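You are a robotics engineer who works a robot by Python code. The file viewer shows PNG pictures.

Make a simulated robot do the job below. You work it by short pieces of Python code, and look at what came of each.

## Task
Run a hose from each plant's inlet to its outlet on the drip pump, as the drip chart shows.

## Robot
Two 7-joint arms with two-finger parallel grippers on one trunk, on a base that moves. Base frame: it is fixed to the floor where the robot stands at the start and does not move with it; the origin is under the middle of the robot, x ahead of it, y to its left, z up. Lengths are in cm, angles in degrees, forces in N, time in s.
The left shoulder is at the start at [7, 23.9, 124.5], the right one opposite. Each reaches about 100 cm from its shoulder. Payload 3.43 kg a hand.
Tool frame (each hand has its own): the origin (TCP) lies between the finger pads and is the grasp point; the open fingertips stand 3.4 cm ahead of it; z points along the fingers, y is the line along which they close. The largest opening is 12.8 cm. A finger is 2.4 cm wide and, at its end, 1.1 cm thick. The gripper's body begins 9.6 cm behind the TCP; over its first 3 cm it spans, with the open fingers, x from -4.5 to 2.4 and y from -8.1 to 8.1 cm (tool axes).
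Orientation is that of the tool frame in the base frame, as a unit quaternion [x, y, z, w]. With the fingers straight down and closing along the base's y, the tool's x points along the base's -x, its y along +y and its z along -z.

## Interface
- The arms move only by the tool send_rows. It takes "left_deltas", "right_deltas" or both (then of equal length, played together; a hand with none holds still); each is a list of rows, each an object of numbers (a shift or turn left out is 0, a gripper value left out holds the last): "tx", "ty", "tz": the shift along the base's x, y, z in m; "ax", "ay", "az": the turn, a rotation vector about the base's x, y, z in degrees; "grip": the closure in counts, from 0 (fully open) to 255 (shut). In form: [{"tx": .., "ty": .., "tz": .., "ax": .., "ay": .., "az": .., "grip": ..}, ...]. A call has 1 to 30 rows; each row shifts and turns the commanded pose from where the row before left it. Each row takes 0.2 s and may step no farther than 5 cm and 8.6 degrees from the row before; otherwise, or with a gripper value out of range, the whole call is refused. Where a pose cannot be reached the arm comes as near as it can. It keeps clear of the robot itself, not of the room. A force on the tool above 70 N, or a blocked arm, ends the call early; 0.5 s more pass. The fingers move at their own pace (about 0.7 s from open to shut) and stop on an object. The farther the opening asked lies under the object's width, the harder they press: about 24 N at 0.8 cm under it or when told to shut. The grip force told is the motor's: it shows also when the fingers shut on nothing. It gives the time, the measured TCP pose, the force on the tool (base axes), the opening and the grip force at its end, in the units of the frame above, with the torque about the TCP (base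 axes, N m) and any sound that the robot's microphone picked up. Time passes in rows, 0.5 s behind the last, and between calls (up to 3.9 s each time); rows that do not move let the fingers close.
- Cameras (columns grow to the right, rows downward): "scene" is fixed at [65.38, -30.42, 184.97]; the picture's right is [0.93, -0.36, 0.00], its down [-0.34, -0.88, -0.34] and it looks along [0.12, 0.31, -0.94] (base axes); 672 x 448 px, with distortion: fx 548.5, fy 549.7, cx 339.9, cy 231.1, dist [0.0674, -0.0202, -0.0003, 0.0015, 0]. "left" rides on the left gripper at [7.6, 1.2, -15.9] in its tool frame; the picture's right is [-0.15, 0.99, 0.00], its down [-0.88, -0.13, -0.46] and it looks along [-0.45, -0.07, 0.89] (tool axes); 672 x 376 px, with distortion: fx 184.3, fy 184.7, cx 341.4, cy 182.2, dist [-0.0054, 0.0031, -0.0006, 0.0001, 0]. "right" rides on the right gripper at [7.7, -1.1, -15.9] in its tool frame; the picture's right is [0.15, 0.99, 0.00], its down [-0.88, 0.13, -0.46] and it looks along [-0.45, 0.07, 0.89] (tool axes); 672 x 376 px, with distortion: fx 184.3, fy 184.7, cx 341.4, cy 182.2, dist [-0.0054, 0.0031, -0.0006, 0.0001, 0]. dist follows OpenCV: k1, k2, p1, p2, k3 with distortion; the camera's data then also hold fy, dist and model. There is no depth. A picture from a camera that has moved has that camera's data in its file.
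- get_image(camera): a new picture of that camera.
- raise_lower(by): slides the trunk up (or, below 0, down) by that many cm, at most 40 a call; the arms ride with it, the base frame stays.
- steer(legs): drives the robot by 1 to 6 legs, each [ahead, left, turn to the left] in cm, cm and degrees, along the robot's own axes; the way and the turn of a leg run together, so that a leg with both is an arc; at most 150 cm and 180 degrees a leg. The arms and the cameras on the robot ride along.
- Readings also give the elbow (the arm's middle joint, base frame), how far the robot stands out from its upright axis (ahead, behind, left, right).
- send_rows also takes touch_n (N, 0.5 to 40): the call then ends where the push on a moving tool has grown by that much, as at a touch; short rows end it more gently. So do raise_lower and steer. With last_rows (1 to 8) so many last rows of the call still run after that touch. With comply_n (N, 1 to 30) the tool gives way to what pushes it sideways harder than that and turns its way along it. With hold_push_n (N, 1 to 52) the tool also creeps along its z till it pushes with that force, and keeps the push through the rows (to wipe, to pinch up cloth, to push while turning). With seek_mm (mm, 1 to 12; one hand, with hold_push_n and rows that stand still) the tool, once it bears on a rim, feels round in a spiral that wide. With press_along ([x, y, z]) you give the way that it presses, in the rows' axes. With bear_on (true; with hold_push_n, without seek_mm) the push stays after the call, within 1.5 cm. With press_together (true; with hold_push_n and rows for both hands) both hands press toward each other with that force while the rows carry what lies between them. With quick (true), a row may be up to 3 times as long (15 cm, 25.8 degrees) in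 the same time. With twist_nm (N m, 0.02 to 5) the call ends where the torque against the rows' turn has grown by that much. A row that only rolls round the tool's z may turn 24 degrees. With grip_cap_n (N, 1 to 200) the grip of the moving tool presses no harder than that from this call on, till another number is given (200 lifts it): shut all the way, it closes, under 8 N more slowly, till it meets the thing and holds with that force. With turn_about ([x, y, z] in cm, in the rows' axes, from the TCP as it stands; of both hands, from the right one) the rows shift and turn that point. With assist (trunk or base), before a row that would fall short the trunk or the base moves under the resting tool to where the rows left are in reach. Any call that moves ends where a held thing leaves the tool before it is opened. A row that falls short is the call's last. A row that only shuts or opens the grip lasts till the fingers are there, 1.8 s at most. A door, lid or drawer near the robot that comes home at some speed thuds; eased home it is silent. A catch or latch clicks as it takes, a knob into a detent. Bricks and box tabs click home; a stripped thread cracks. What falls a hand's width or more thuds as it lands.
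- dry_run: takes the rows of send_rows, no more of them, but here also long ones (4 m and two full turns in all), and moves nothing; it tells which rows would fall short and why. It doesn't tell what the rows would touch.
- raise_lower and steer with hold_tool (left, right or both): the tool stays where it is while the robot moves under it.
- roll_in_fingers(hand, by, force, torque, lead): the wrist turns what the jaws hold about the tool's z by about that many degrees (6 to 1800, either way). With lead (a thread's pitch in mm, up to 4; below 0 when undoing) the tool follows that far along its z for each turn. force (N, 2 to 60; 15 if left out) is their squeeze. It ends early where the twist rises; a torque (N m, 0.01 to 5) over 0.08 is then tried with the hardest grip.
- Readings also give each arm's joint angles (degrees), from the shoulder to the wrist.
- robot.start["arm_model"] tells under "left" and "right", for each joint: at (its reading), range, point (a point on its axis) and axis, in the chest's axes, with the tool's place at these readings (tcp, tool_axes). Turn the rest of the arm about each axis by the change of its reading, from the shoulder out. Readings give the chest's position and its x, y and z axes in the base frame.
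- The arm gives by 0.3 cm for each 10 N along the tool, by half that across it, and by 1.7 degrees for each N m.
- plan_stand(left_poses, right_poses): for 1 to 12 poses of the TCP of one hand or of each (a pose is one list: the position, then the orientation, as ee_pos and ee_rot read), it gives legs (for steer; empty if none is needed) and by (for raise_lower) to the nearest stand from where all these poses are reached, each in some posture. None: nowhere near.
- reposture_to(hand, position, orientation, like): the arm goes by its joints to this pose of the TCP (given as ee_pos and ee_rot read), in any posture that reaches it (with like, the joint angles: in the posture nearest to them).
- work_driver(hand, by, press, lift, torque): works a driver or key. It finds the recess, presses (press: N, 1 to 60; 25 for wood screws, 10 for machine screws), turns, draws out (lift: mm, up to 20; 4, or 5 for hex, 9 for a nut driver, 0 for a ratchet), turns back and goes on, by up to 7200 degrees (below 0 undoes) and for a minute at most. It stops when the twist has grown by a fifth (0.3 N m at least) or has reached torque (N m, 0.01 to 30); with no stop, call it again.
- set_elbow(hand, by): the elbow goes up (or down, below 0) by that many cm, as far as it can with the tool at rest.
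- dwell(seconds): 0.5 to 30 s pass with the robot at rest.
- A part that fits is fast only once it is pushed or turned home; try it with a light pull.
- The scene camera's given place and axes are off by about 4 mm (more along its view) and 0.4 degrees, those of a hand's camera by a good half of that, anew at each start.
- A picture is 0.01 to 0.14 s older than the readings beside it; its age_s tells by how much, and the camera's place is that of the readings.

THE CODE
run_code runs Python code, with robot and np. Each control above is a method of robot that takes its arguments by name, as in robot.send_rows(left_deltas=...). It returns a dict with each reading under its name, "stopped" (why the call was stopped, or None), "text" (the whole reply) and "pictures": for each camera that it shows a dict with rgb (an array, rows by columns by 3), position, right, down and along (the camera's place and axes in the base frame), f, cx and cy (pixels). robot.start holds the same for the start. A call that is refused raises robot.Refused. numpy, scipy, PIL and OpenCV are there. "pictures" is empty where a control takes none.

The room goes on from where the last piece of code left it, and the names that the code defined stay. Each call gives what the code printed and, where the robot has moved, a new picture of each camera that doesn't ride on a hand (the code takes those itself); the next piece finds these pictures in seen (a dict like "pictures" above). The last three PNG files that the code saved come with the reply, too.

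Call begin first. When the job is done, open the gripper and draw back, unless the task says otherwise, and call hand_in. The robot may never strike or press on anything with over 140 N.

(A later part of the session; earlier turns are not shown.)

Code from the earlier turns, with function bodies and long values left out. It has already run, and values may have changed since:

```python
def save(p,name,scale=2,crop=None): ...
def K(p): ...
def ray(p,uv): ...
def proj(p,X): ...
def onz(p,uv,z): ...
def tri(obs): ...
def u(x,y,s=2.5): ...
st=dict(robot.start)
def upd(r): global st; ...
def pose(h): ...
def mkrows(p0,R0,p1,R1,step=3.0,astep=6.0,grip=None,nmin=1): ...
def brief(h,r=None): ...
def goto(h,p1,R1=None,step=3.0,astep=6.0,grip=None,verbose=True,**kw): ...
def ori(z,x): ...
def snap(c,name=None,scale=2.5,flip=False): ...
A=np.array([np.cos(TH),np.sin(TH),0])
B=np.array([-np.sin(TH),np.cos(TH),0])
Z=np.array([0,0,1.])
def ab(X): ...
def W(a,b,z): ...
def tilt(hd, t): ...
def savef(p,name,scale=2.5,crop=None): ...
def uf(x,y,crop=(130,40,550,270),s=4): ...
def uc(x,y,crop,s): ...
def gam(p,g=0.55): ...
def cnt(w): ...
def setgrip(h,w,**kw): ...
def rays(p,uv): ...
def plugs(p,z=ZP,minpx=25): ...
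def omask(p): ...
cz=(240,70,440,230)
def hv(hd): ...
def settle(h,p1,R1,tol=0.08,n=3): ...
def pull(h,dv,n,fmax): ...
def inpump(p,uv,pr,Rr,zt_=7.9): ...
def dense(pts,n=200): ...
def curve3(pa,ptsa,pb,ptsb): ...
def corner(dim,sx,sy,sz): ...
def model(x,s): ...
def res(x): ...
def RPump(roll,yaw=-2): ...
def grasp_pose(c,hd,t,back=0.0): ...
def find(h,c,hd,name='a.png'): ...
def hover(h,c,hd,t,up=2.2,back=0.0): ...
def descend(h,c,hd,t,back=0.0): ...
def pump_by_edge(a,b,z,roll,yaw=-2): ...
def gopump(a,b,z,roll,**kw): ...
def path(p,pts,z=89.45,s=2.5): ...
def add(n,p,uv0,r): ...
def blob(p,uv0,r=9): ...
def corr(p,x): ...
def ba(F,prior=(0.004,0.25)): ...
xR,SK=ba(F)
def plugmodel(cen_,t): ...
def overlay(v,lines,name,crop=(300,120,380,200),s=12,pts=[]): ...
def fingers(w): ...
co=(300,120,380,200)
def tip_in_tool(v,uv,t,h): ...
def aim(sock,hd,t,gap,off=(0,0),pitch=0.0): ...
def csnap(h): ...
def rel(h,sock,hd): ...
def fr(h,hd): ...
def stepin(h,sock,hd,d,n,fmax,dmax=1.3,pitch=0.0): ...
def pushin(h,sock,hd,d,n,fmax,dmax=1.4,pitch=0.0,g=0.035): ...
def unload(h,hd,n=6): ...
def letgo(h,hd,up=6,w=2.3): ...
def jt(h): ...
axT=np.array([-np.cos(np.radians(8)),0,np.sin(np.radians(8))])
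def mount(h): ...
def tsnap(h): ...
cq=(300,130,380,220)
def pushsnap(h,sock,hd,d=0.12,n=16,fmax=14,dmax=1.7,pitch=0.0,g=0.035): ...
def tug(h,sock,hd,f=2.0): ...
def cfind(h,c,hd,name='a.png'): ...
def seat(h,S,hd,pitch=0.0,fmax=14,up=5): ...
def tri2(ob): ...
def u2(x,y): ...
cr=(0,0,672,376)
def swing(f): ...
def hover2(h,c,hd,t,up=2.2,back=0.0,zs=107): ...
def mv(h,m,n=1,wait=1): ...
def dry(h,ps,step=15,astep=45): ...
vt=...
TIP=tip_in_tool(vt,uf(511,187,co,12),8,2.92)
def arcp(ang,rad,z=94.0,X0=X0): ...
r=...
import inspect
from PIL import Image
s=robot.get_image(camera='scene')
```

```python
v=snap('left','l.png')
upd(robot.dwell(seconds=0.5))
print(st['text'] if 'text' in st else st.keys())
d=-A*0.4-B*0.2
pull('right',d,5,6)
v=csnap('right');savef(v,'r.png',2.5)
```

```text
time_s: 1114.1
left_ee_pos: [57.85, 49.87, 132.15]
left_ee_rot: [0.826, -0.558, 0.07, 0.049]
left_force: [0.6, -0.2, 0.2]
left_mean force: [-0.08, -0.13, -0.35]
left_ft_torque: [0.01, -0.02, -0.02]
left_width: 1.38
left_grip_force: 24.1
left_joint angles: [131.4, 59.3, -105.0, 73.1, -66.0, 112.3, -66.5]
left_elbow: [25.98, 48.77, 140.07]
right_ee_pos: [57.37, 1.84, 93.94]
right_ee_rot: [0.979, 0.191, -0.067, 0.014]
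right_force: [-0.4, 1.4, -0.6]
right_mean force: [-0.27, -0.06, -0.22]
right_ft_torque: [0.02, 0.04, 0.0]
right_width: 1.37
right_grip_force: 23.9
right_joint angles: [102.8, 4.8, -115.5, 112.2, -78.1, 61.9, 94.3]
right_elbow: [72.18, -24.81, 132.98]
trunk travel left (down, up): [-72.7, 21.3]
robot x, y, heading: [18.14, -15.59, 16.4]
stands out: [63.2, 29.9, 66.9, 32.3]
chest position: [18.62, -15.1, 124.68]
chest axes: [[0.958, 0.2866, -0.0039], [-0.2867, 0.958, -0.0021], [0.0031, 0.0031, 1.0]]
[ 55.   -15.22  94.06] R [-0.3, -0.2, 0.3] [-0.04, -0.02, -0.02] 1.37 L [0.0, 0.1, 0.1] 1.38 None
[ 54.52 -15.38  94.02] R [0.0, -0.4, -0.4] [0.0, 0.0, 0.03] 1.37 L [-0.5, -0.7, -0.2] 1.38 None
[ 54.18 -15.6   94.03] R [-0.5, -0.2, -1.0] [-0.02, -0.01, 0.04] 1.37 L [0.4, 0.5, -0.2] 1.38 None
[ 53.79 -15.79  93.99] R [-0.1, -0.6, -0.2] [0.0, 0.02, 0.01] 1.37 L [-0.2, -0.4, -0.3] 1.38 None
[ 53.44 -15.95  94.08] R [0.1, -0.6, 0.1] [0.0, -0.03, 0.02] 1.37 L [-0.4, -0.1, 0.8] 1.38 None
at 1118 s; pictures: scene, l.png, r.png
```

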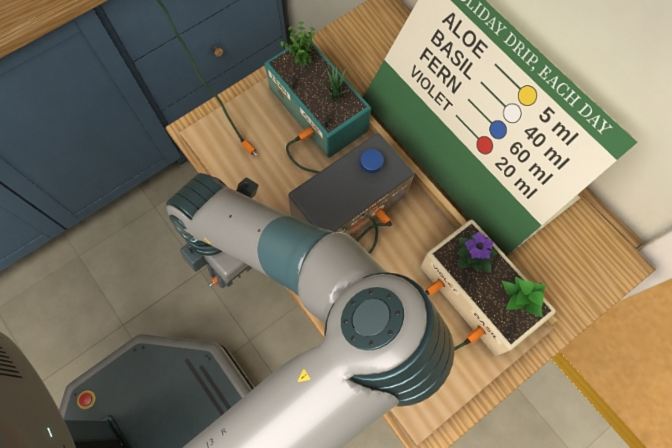

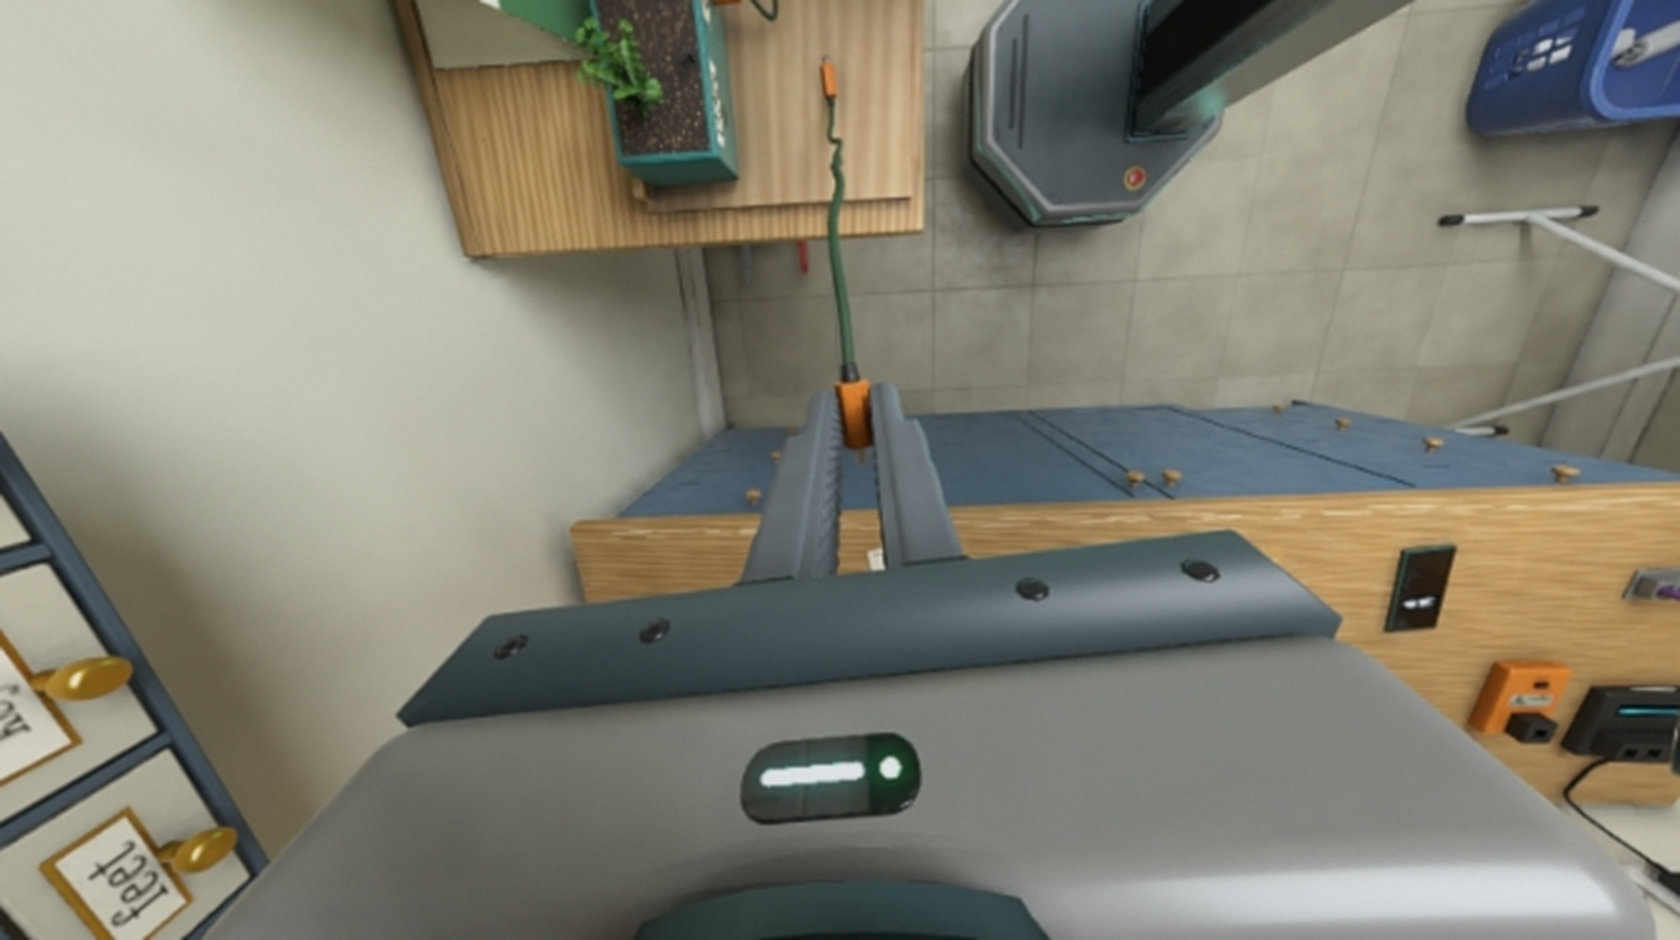

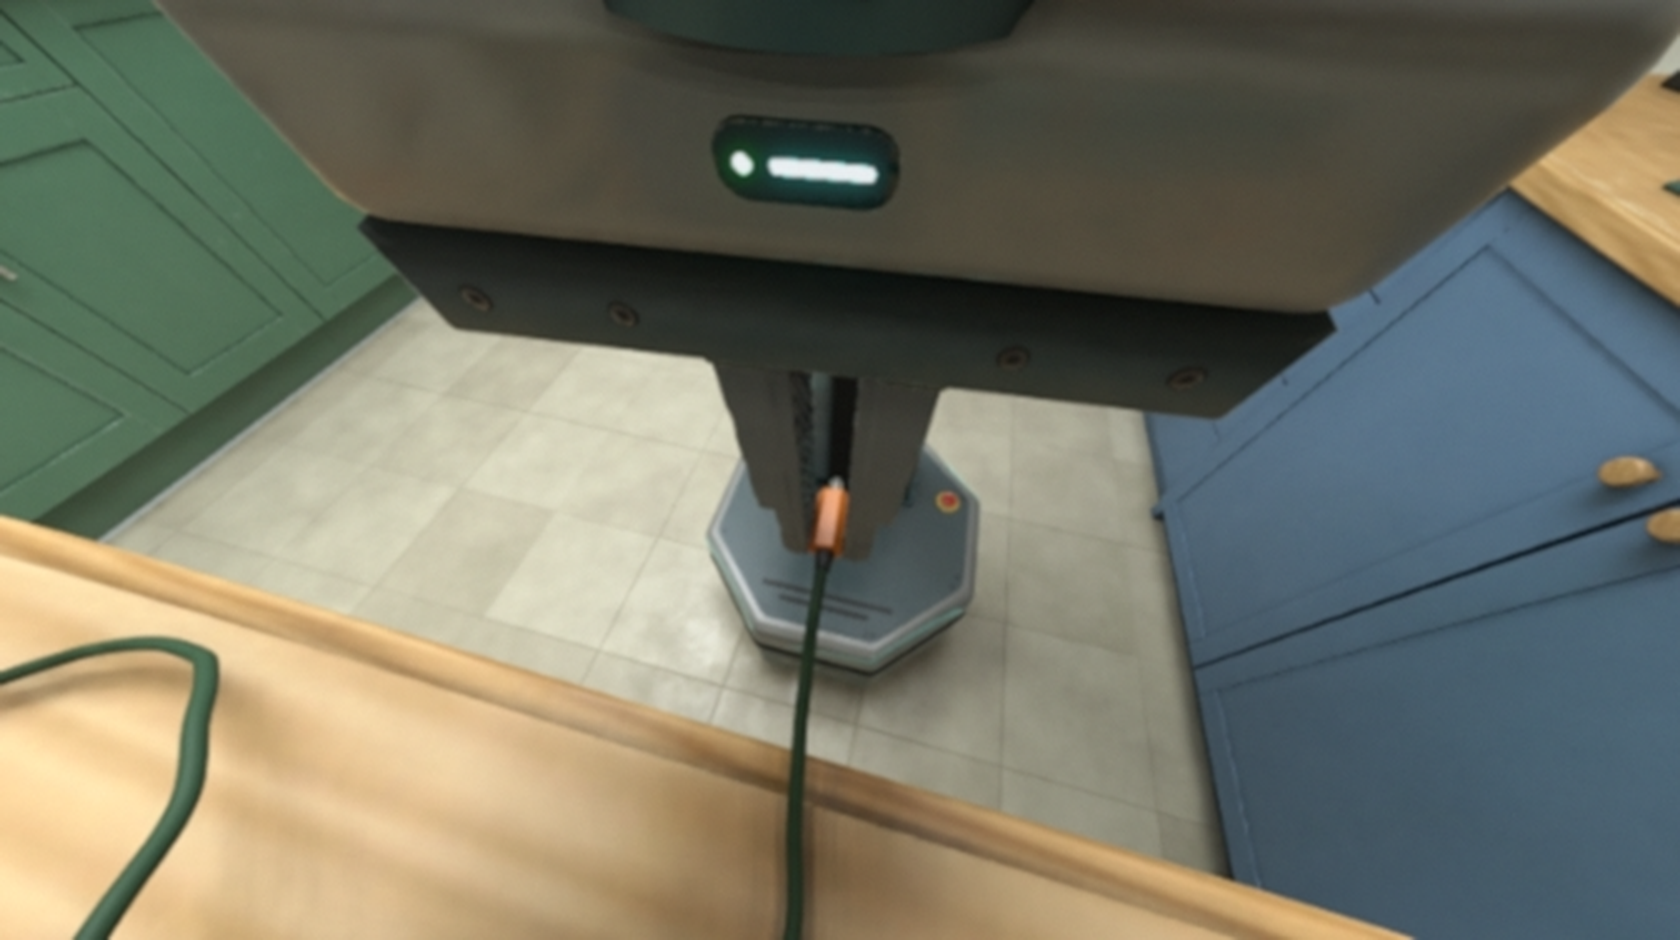

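```python
p,Rr=pose('right')
goto('right',W(54.2,-19.5,94.0),tilt(-162,8),step=0.5,touch_n=5)
print(st['right_force'])
d=-A*0.3-B*0.25
pull('right',d,8,5)
v=csnap('right');savef(v,'r.png',2.5)
p=snap('scene','s.png')
```

```text
right pos [57.79 -2.91 93.87] F [-0.1, -0.1, 0.0] w 1.37 gf 23.7 J [103.6, 9.3, -117.3, 118.5, -80.8, 62.2, 83.3] stopped None
   err [ 0.26 -0.11 -0.13] 0.18
[-0.1, -0.1, 0.0]
[ 54.   -19.9   94.08] R [0.5, -0.4, -0.6] [0.02, 0.01, 0.02] 1.37 L [-0.2, 0.7, -0.5] 1.38 None
[ 53.71 -20.1   93.89] R [-0.2, 0.5, -0.1] [0.03, -0.01, -0.02] 1.37 L [0.3, -0.3, 0.2] 1.38 None
[ 53.27 -20.47  94.06] R [-0.8, 0.2, 0.8] [0.0, 0.01, 0.02] 1.37 L [0.9, -0.2, -0.1] 1.38 None
[ 53.09 -20.56  93.92] R [0.9, 0.7, -0.6] [0.02, -0.01, -0.01] 1.37 L [-0.5, -0.1, -1.1] 1.38 None
[ 52.68 -20.85  93.97] R [-0.9, 0.5, 0.0] [0.0, 0.02, 0.01] 1.37 L [-0.6, -0.3, 1.3] 1.38 None
[ 52.43 -21.04  94.02] R [-0.2, 0.7, 0.7] [-0.02, 0.01, 0.02] 1.37 L [-0.5, -0.2, -0.5] 1.38 None
[ 52.14 -21.39  93.98] R [-0.3, 1.1, 0.6] [0.0, 0.01, -0.02] 1.37 L [0.2, 0.0, -0.1] 1.38 None
[ 51.78 -21.56  94.08] R [-0.4, -0.2, -0.5] [0.02, -0.01, 0.02] 1.37 L [-0.7, 0.2, -0.7] 1.38 None
at 1126 s; pictures: scene, r.png, s.png
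```

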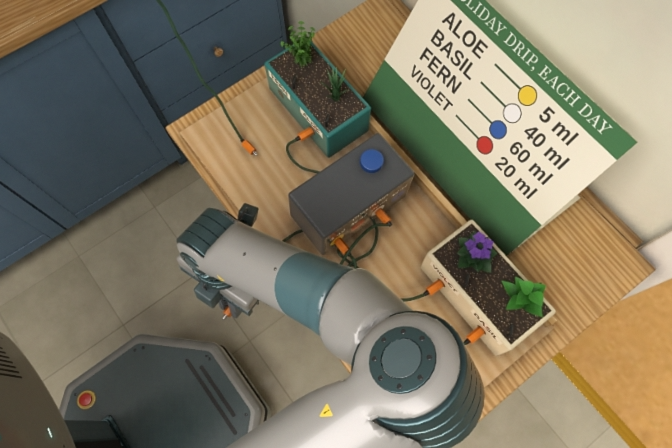

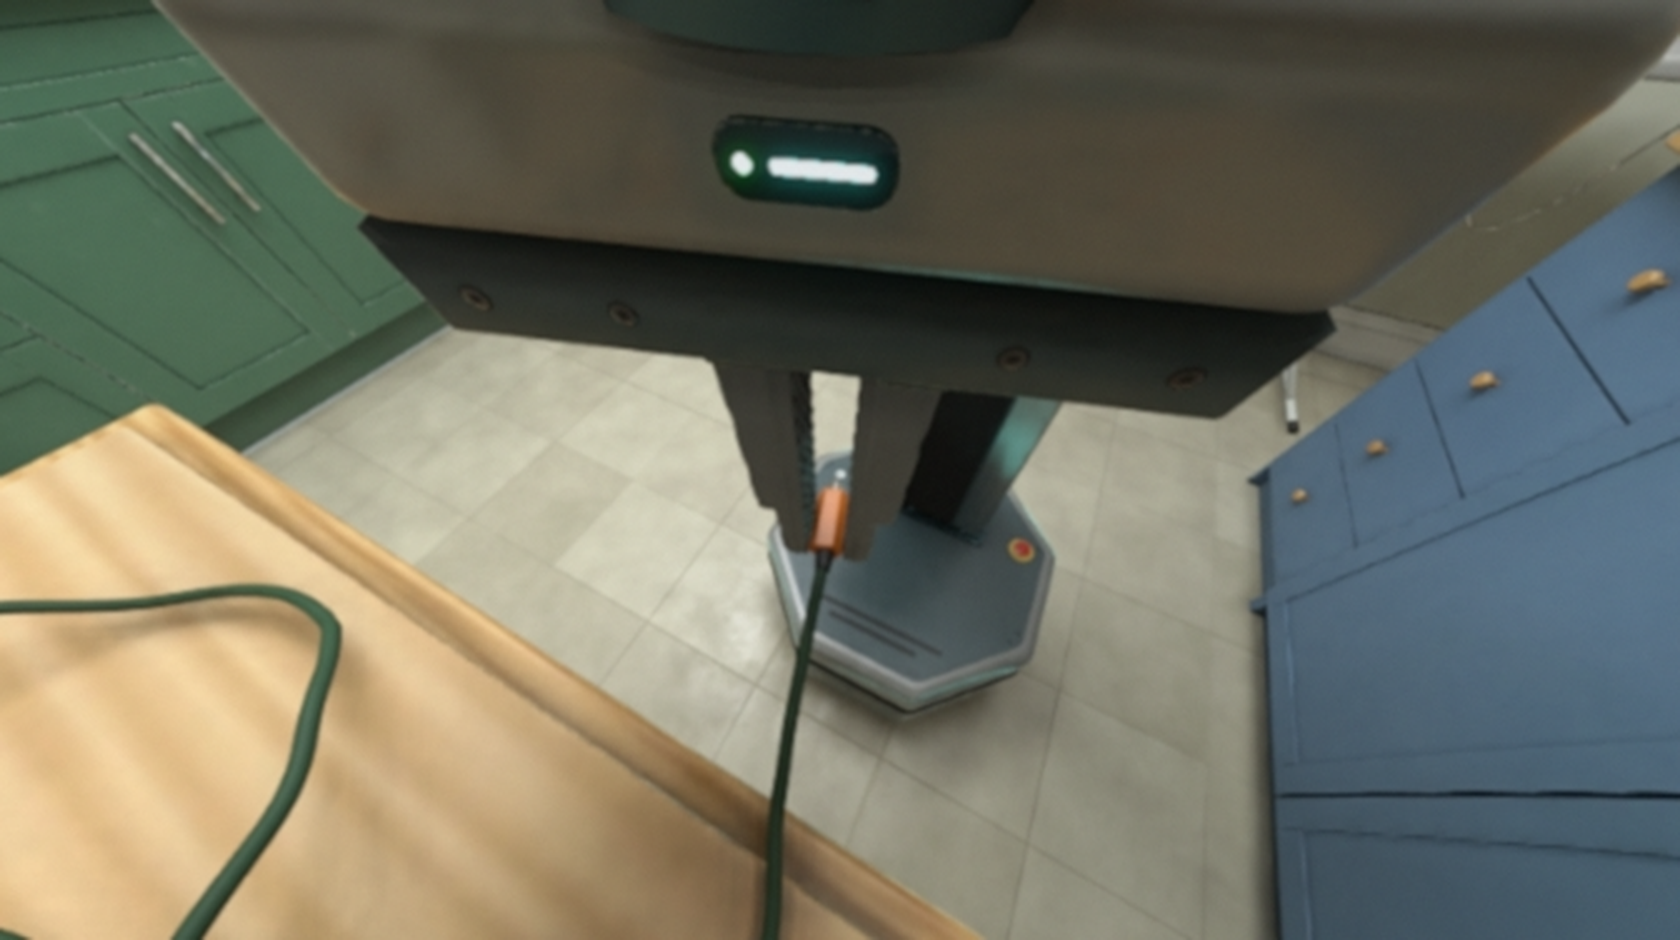

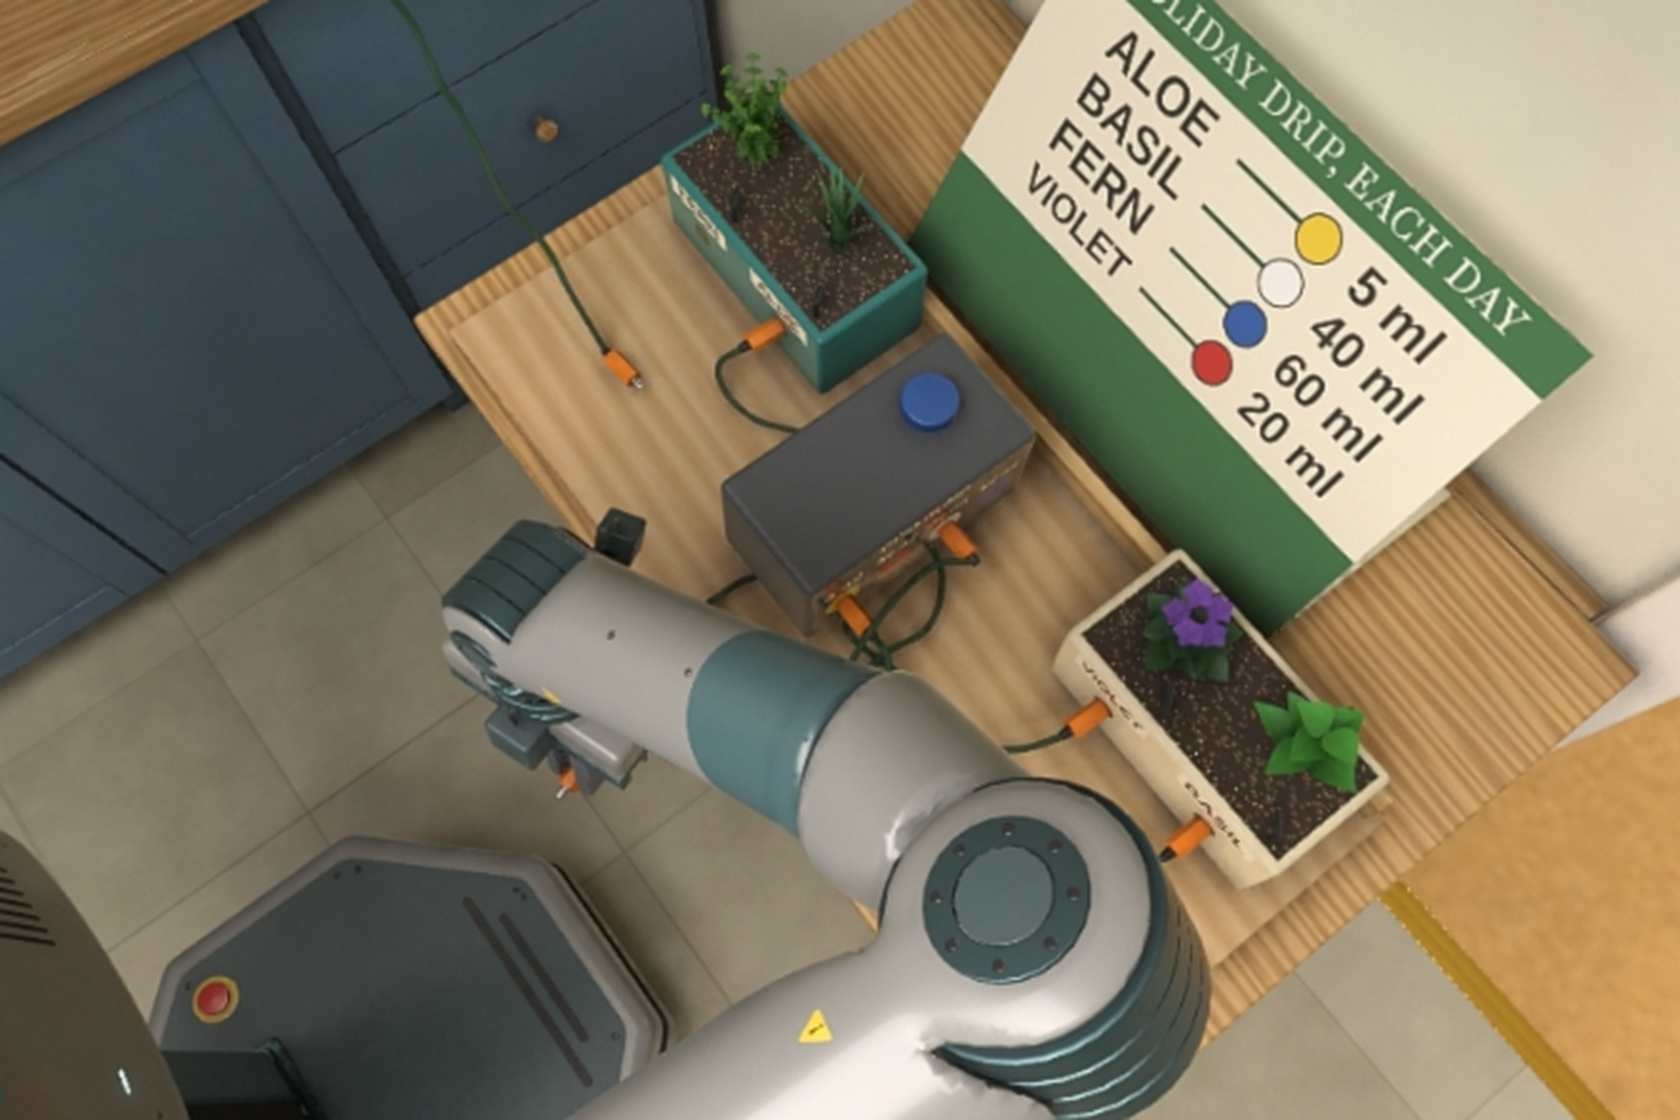

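```python
d=-A*0.35-B*0.5
pull('right',d,8,5)
v=csnap('right');savef(v,'r.png',2.5)
p=snap('scene','s.png')
```

```text
[ 51.49 -22.23  93.97] R [-0.3, 0.0, -0.3] [0.01, 0.0, 0.01] 1.37 L [-0.2, -0.4, -0.4] 1.38 None
[ 51.25 -22.55  93.93] R [0.4, 0.3, 0.1] [0.01, -0.01, 0.0] 1.37 L [1.5, -0.4, -0.2] 1.38 None
[ 50.87 -23.17  93.98] R [0.6, 0.1, -0.2] [0.03, -0.02, 0.02] 1.37 L [-0.7, 0.1, -0.2] 1.38 None
[ 50.47 -23.64  93.89] R [1.2, 0.5, -0.6] [0.01, -0.01, 0.04] 1.37 L [-0.2, 0.6, -0.3] 1.38 None
[ 50.19 -23.92  93.85] R [0.0, 0.6, 0.1] [0.03, 0.01, -0.02] 1.37 L [0.0, 0.1, -0.5] 1.38 None
[ 49.8  -24.65  93.83] R [0.1, 0.4, 0.2] [-0.02, -0.01, 0.02] 1.37 L [-0.4, 0.2, 0.7] 1.38 None
[ 49.42 -25.14  93.97] R [-0.4, -0.3, 0.6] [-0.02, -0.03, -0.01] 1.37 L [1.2, 0.0, -1.1] 1.38 None
[ 49.03 -25.59  93.96] R [1.1, -0.4, -1.1] [0.05, -0.02, 0.01] 1.37 L [0.6, -0.5, -0.5] 1.38 None
at 1132 s; pictures: scene, r.png, s.png
```

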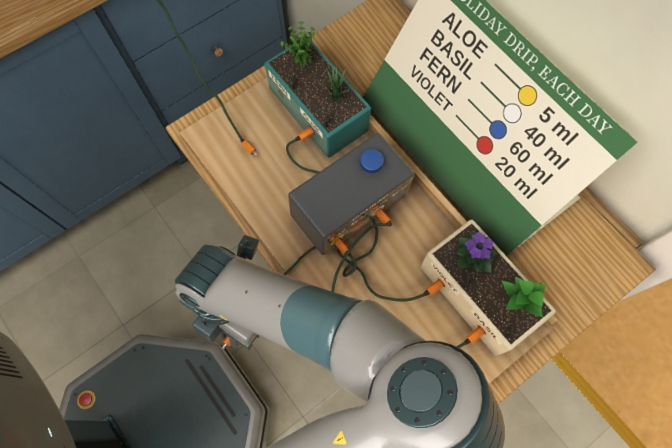

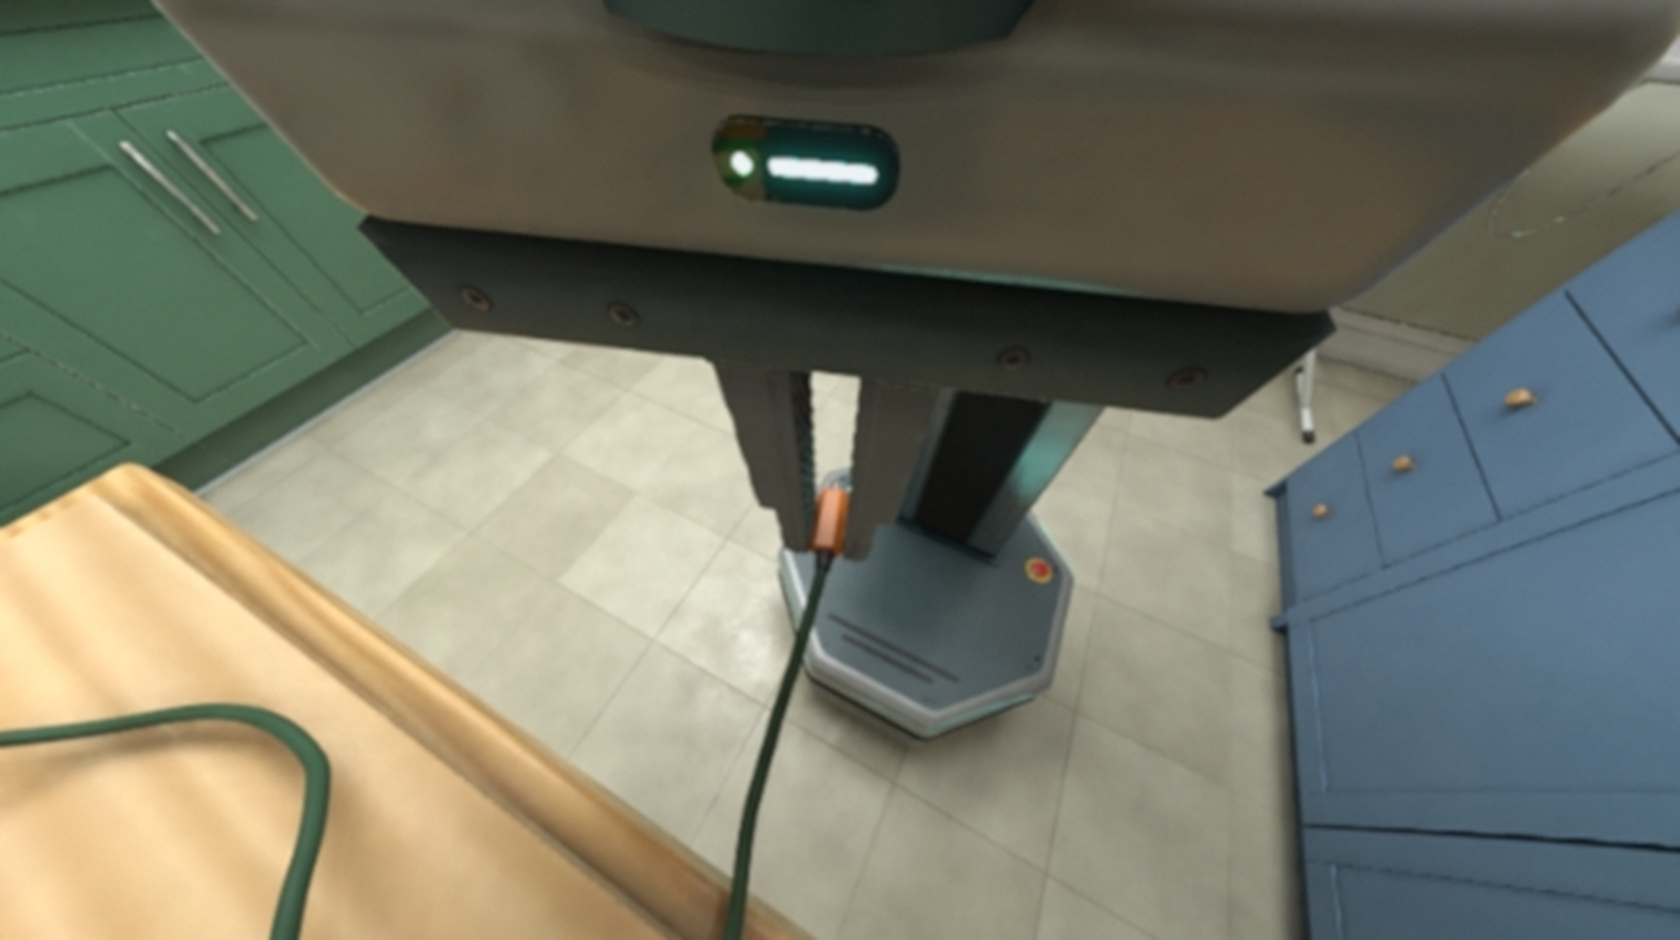

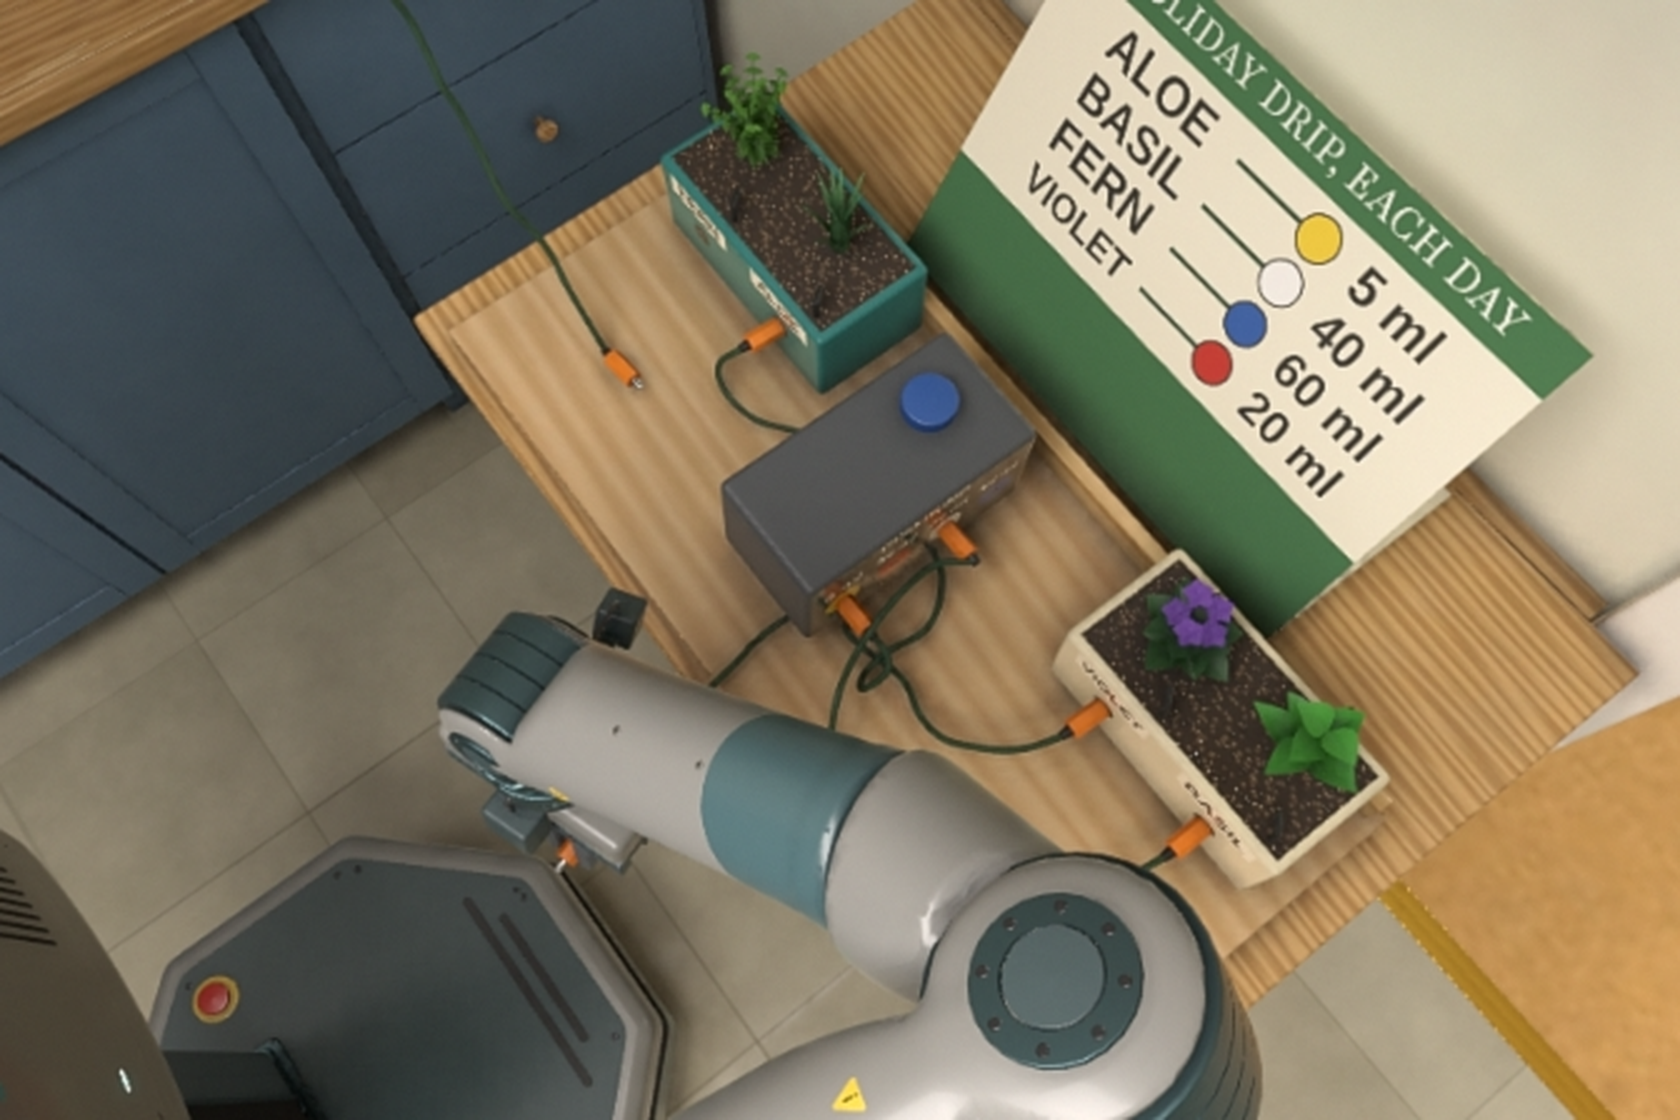

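```python
d=-A*0.4-B*0.4
pull('right',d,10,5)
p=snap('scene');save(p,'s.png',2.5)
im=Image.fromarray(p['rgb']).crop((250,160,470,340)).resize((1320,1080),Image.LANCZOS);im.save('s2.png')
```

```text
[ 48.72 -26.15  93.81] R [1.5, -0.2, -0.4] [0.02, -0.04, -0.01] 1.37 L [-0.1, 0.7, -0.7] 1.38 None
[ 48.4  -26.36  93.93] R [2.1, 0.8, -0.2] [-0.01, -0.07, 0.0] 1.37 L [1.0, -0.7, 0.0] 1.38 None
[ 48.02 -26.83  93.92] R [3.8, 0.8, -0.4] [0.04, -0.05, -0.01] 1.37 L [-0.7, 0.6, -0.5] 1.38 None
[ 47.68 -27.24  93.85] R [3.7, 1.5, -0.8] [0.06, -0.09, -0.01] 1.37 L [-0.7, -0.3, 0.1] 1.38 None
[ 47.16 -27.64  94.  ] R [4.8, 2.6, -0.5] [0.07, -0.13, 0.04] 1.37 L [-0.4, -1.0, 0.0] 1.38 None
at 1136 s; pictures: scene, s.png, s2.png
```

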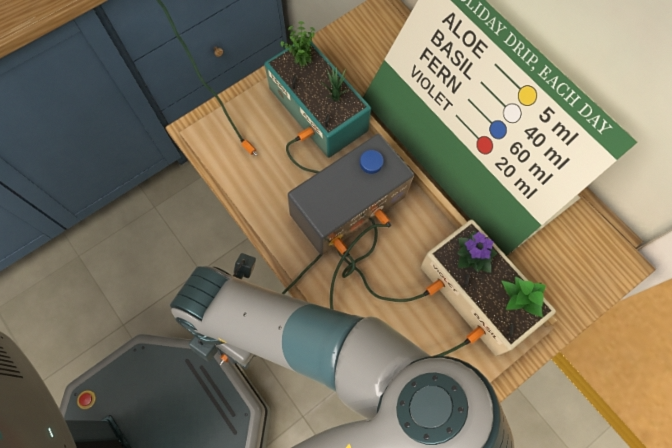

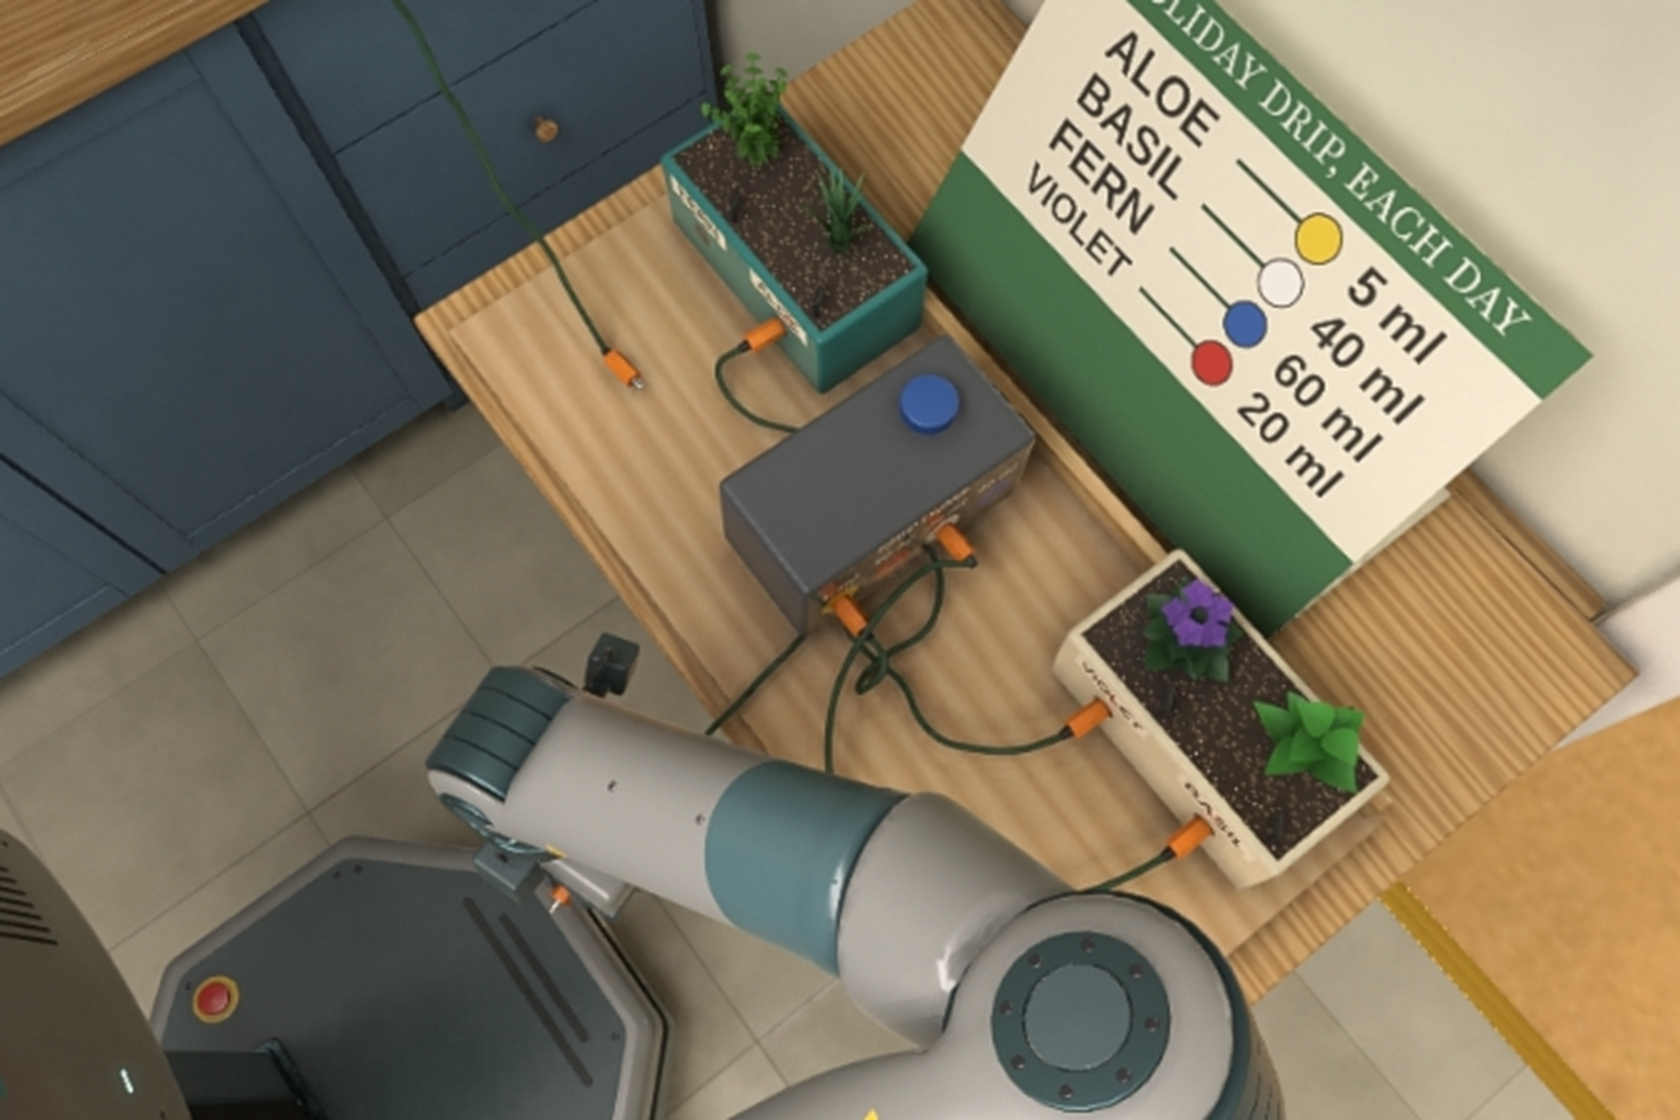

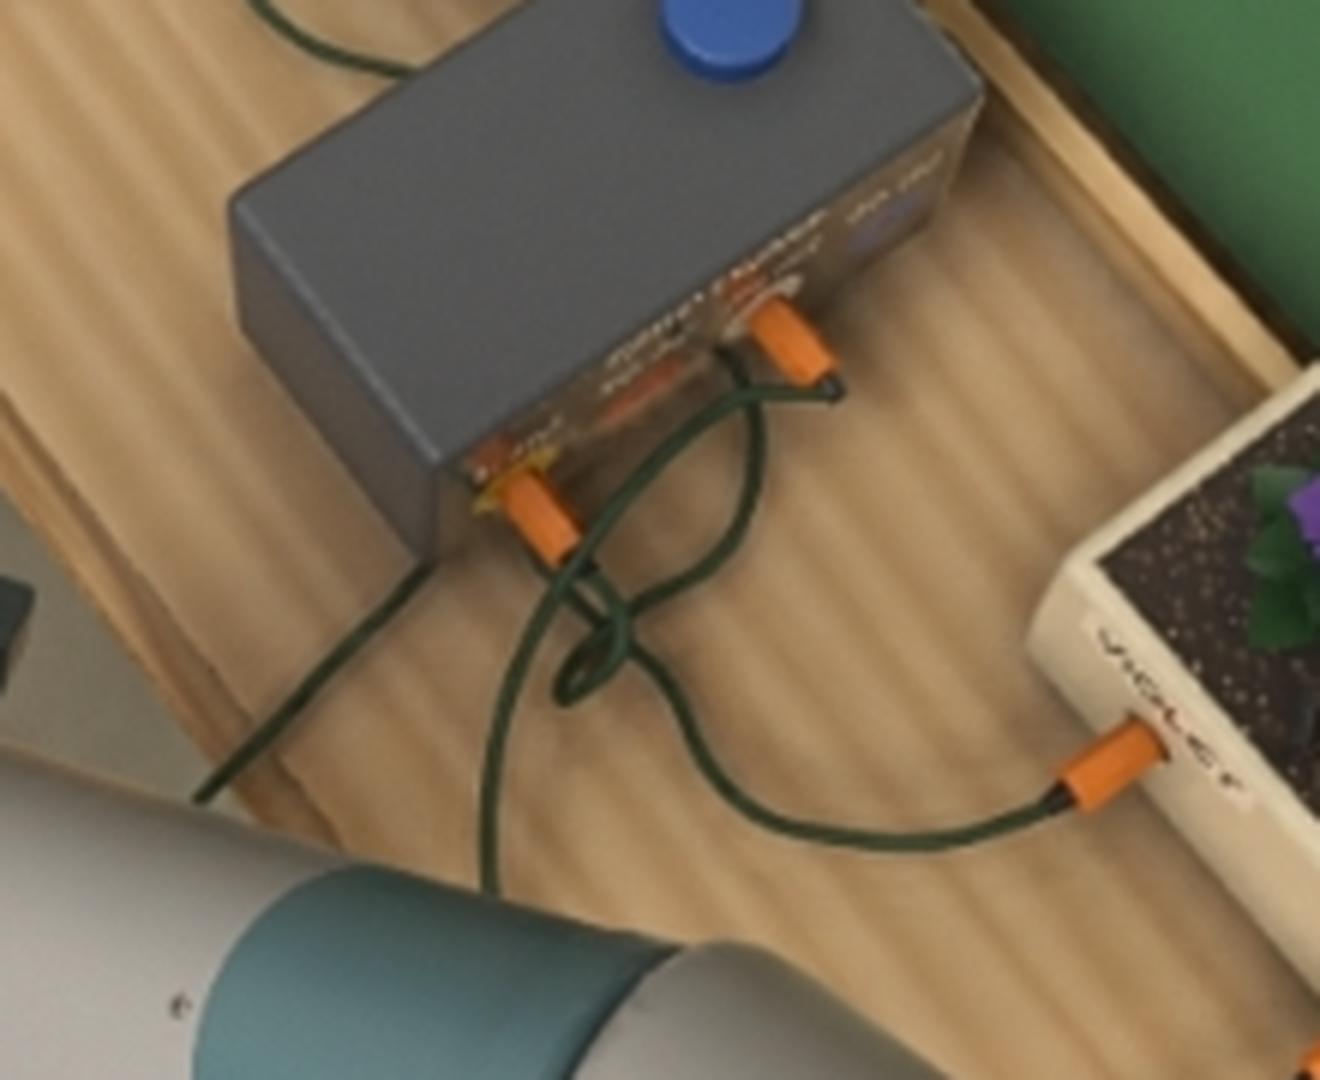

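```python
print(jt('right'))
path=[(W(50,-26.5,95),tilt(-165,8)),(W(53,-26,102),tilt(-170,8)),(W(58,-26,107),tilt(-185,8)),(W(64,-27,110),tilt(-215,8)),(W(69,-29,110),tilt(-250,8)),(W(74,-30,108),tilt(-270,8))]
r=dry('right',path)
```

```text
[ 48.85 -27.16  91.09]
6 every row is in reach
at 1136 s; pictures: scene
```

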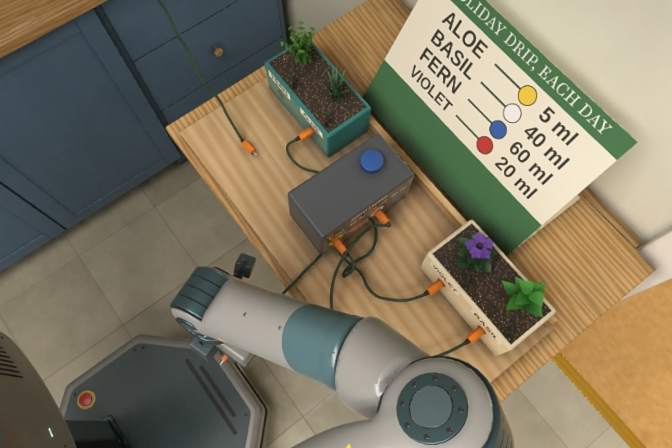

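```python
path=[(W(50,-26.5,95),tilt(-165,8)),(W(53.5,-26,101),tilt(-170,8)),(W(58.5,-26,105),tilt(-185,8)),(W(64,-27,107),tilt(-215,8)),(W(68,-29,106.5),tilt(-250,8)),(W(72,-30,105),tilt(-270,8))]
for p_,R_ in path:
    r=goto('right',p_,R_,step=0.5,astep=3,touch_n=4,verbose=False)
    print(ab(pose('right')[0]),st['right_force'],r['stopped'])
    if r['stopped']: break
v=csnap('right');savef(v,'r.png',2.5);savef(v,'r2.png',4,(130,40,550,270))
```

```text
[ 49.86 -26.67  94.76] [-0.3, -0.1, 0.8] None
[ 53.63 -26.05 101.32] [-0.9, -0.4, 0.0] None
[ 58.34 -26.06 104.91] [0.1, -1.0, 1.3] None
[ 64.06 -26.85 106.84] [-0.1, -0.1, 0.9] None
[ 68.07 -29.04 106.54] [-0.6, 0.7, -1.0] None
[ 71.99 -29.98 105.05] [0.7, -0.1, 0.7] None
at 1153 s; pictures: scene, r.png, r2.png
```

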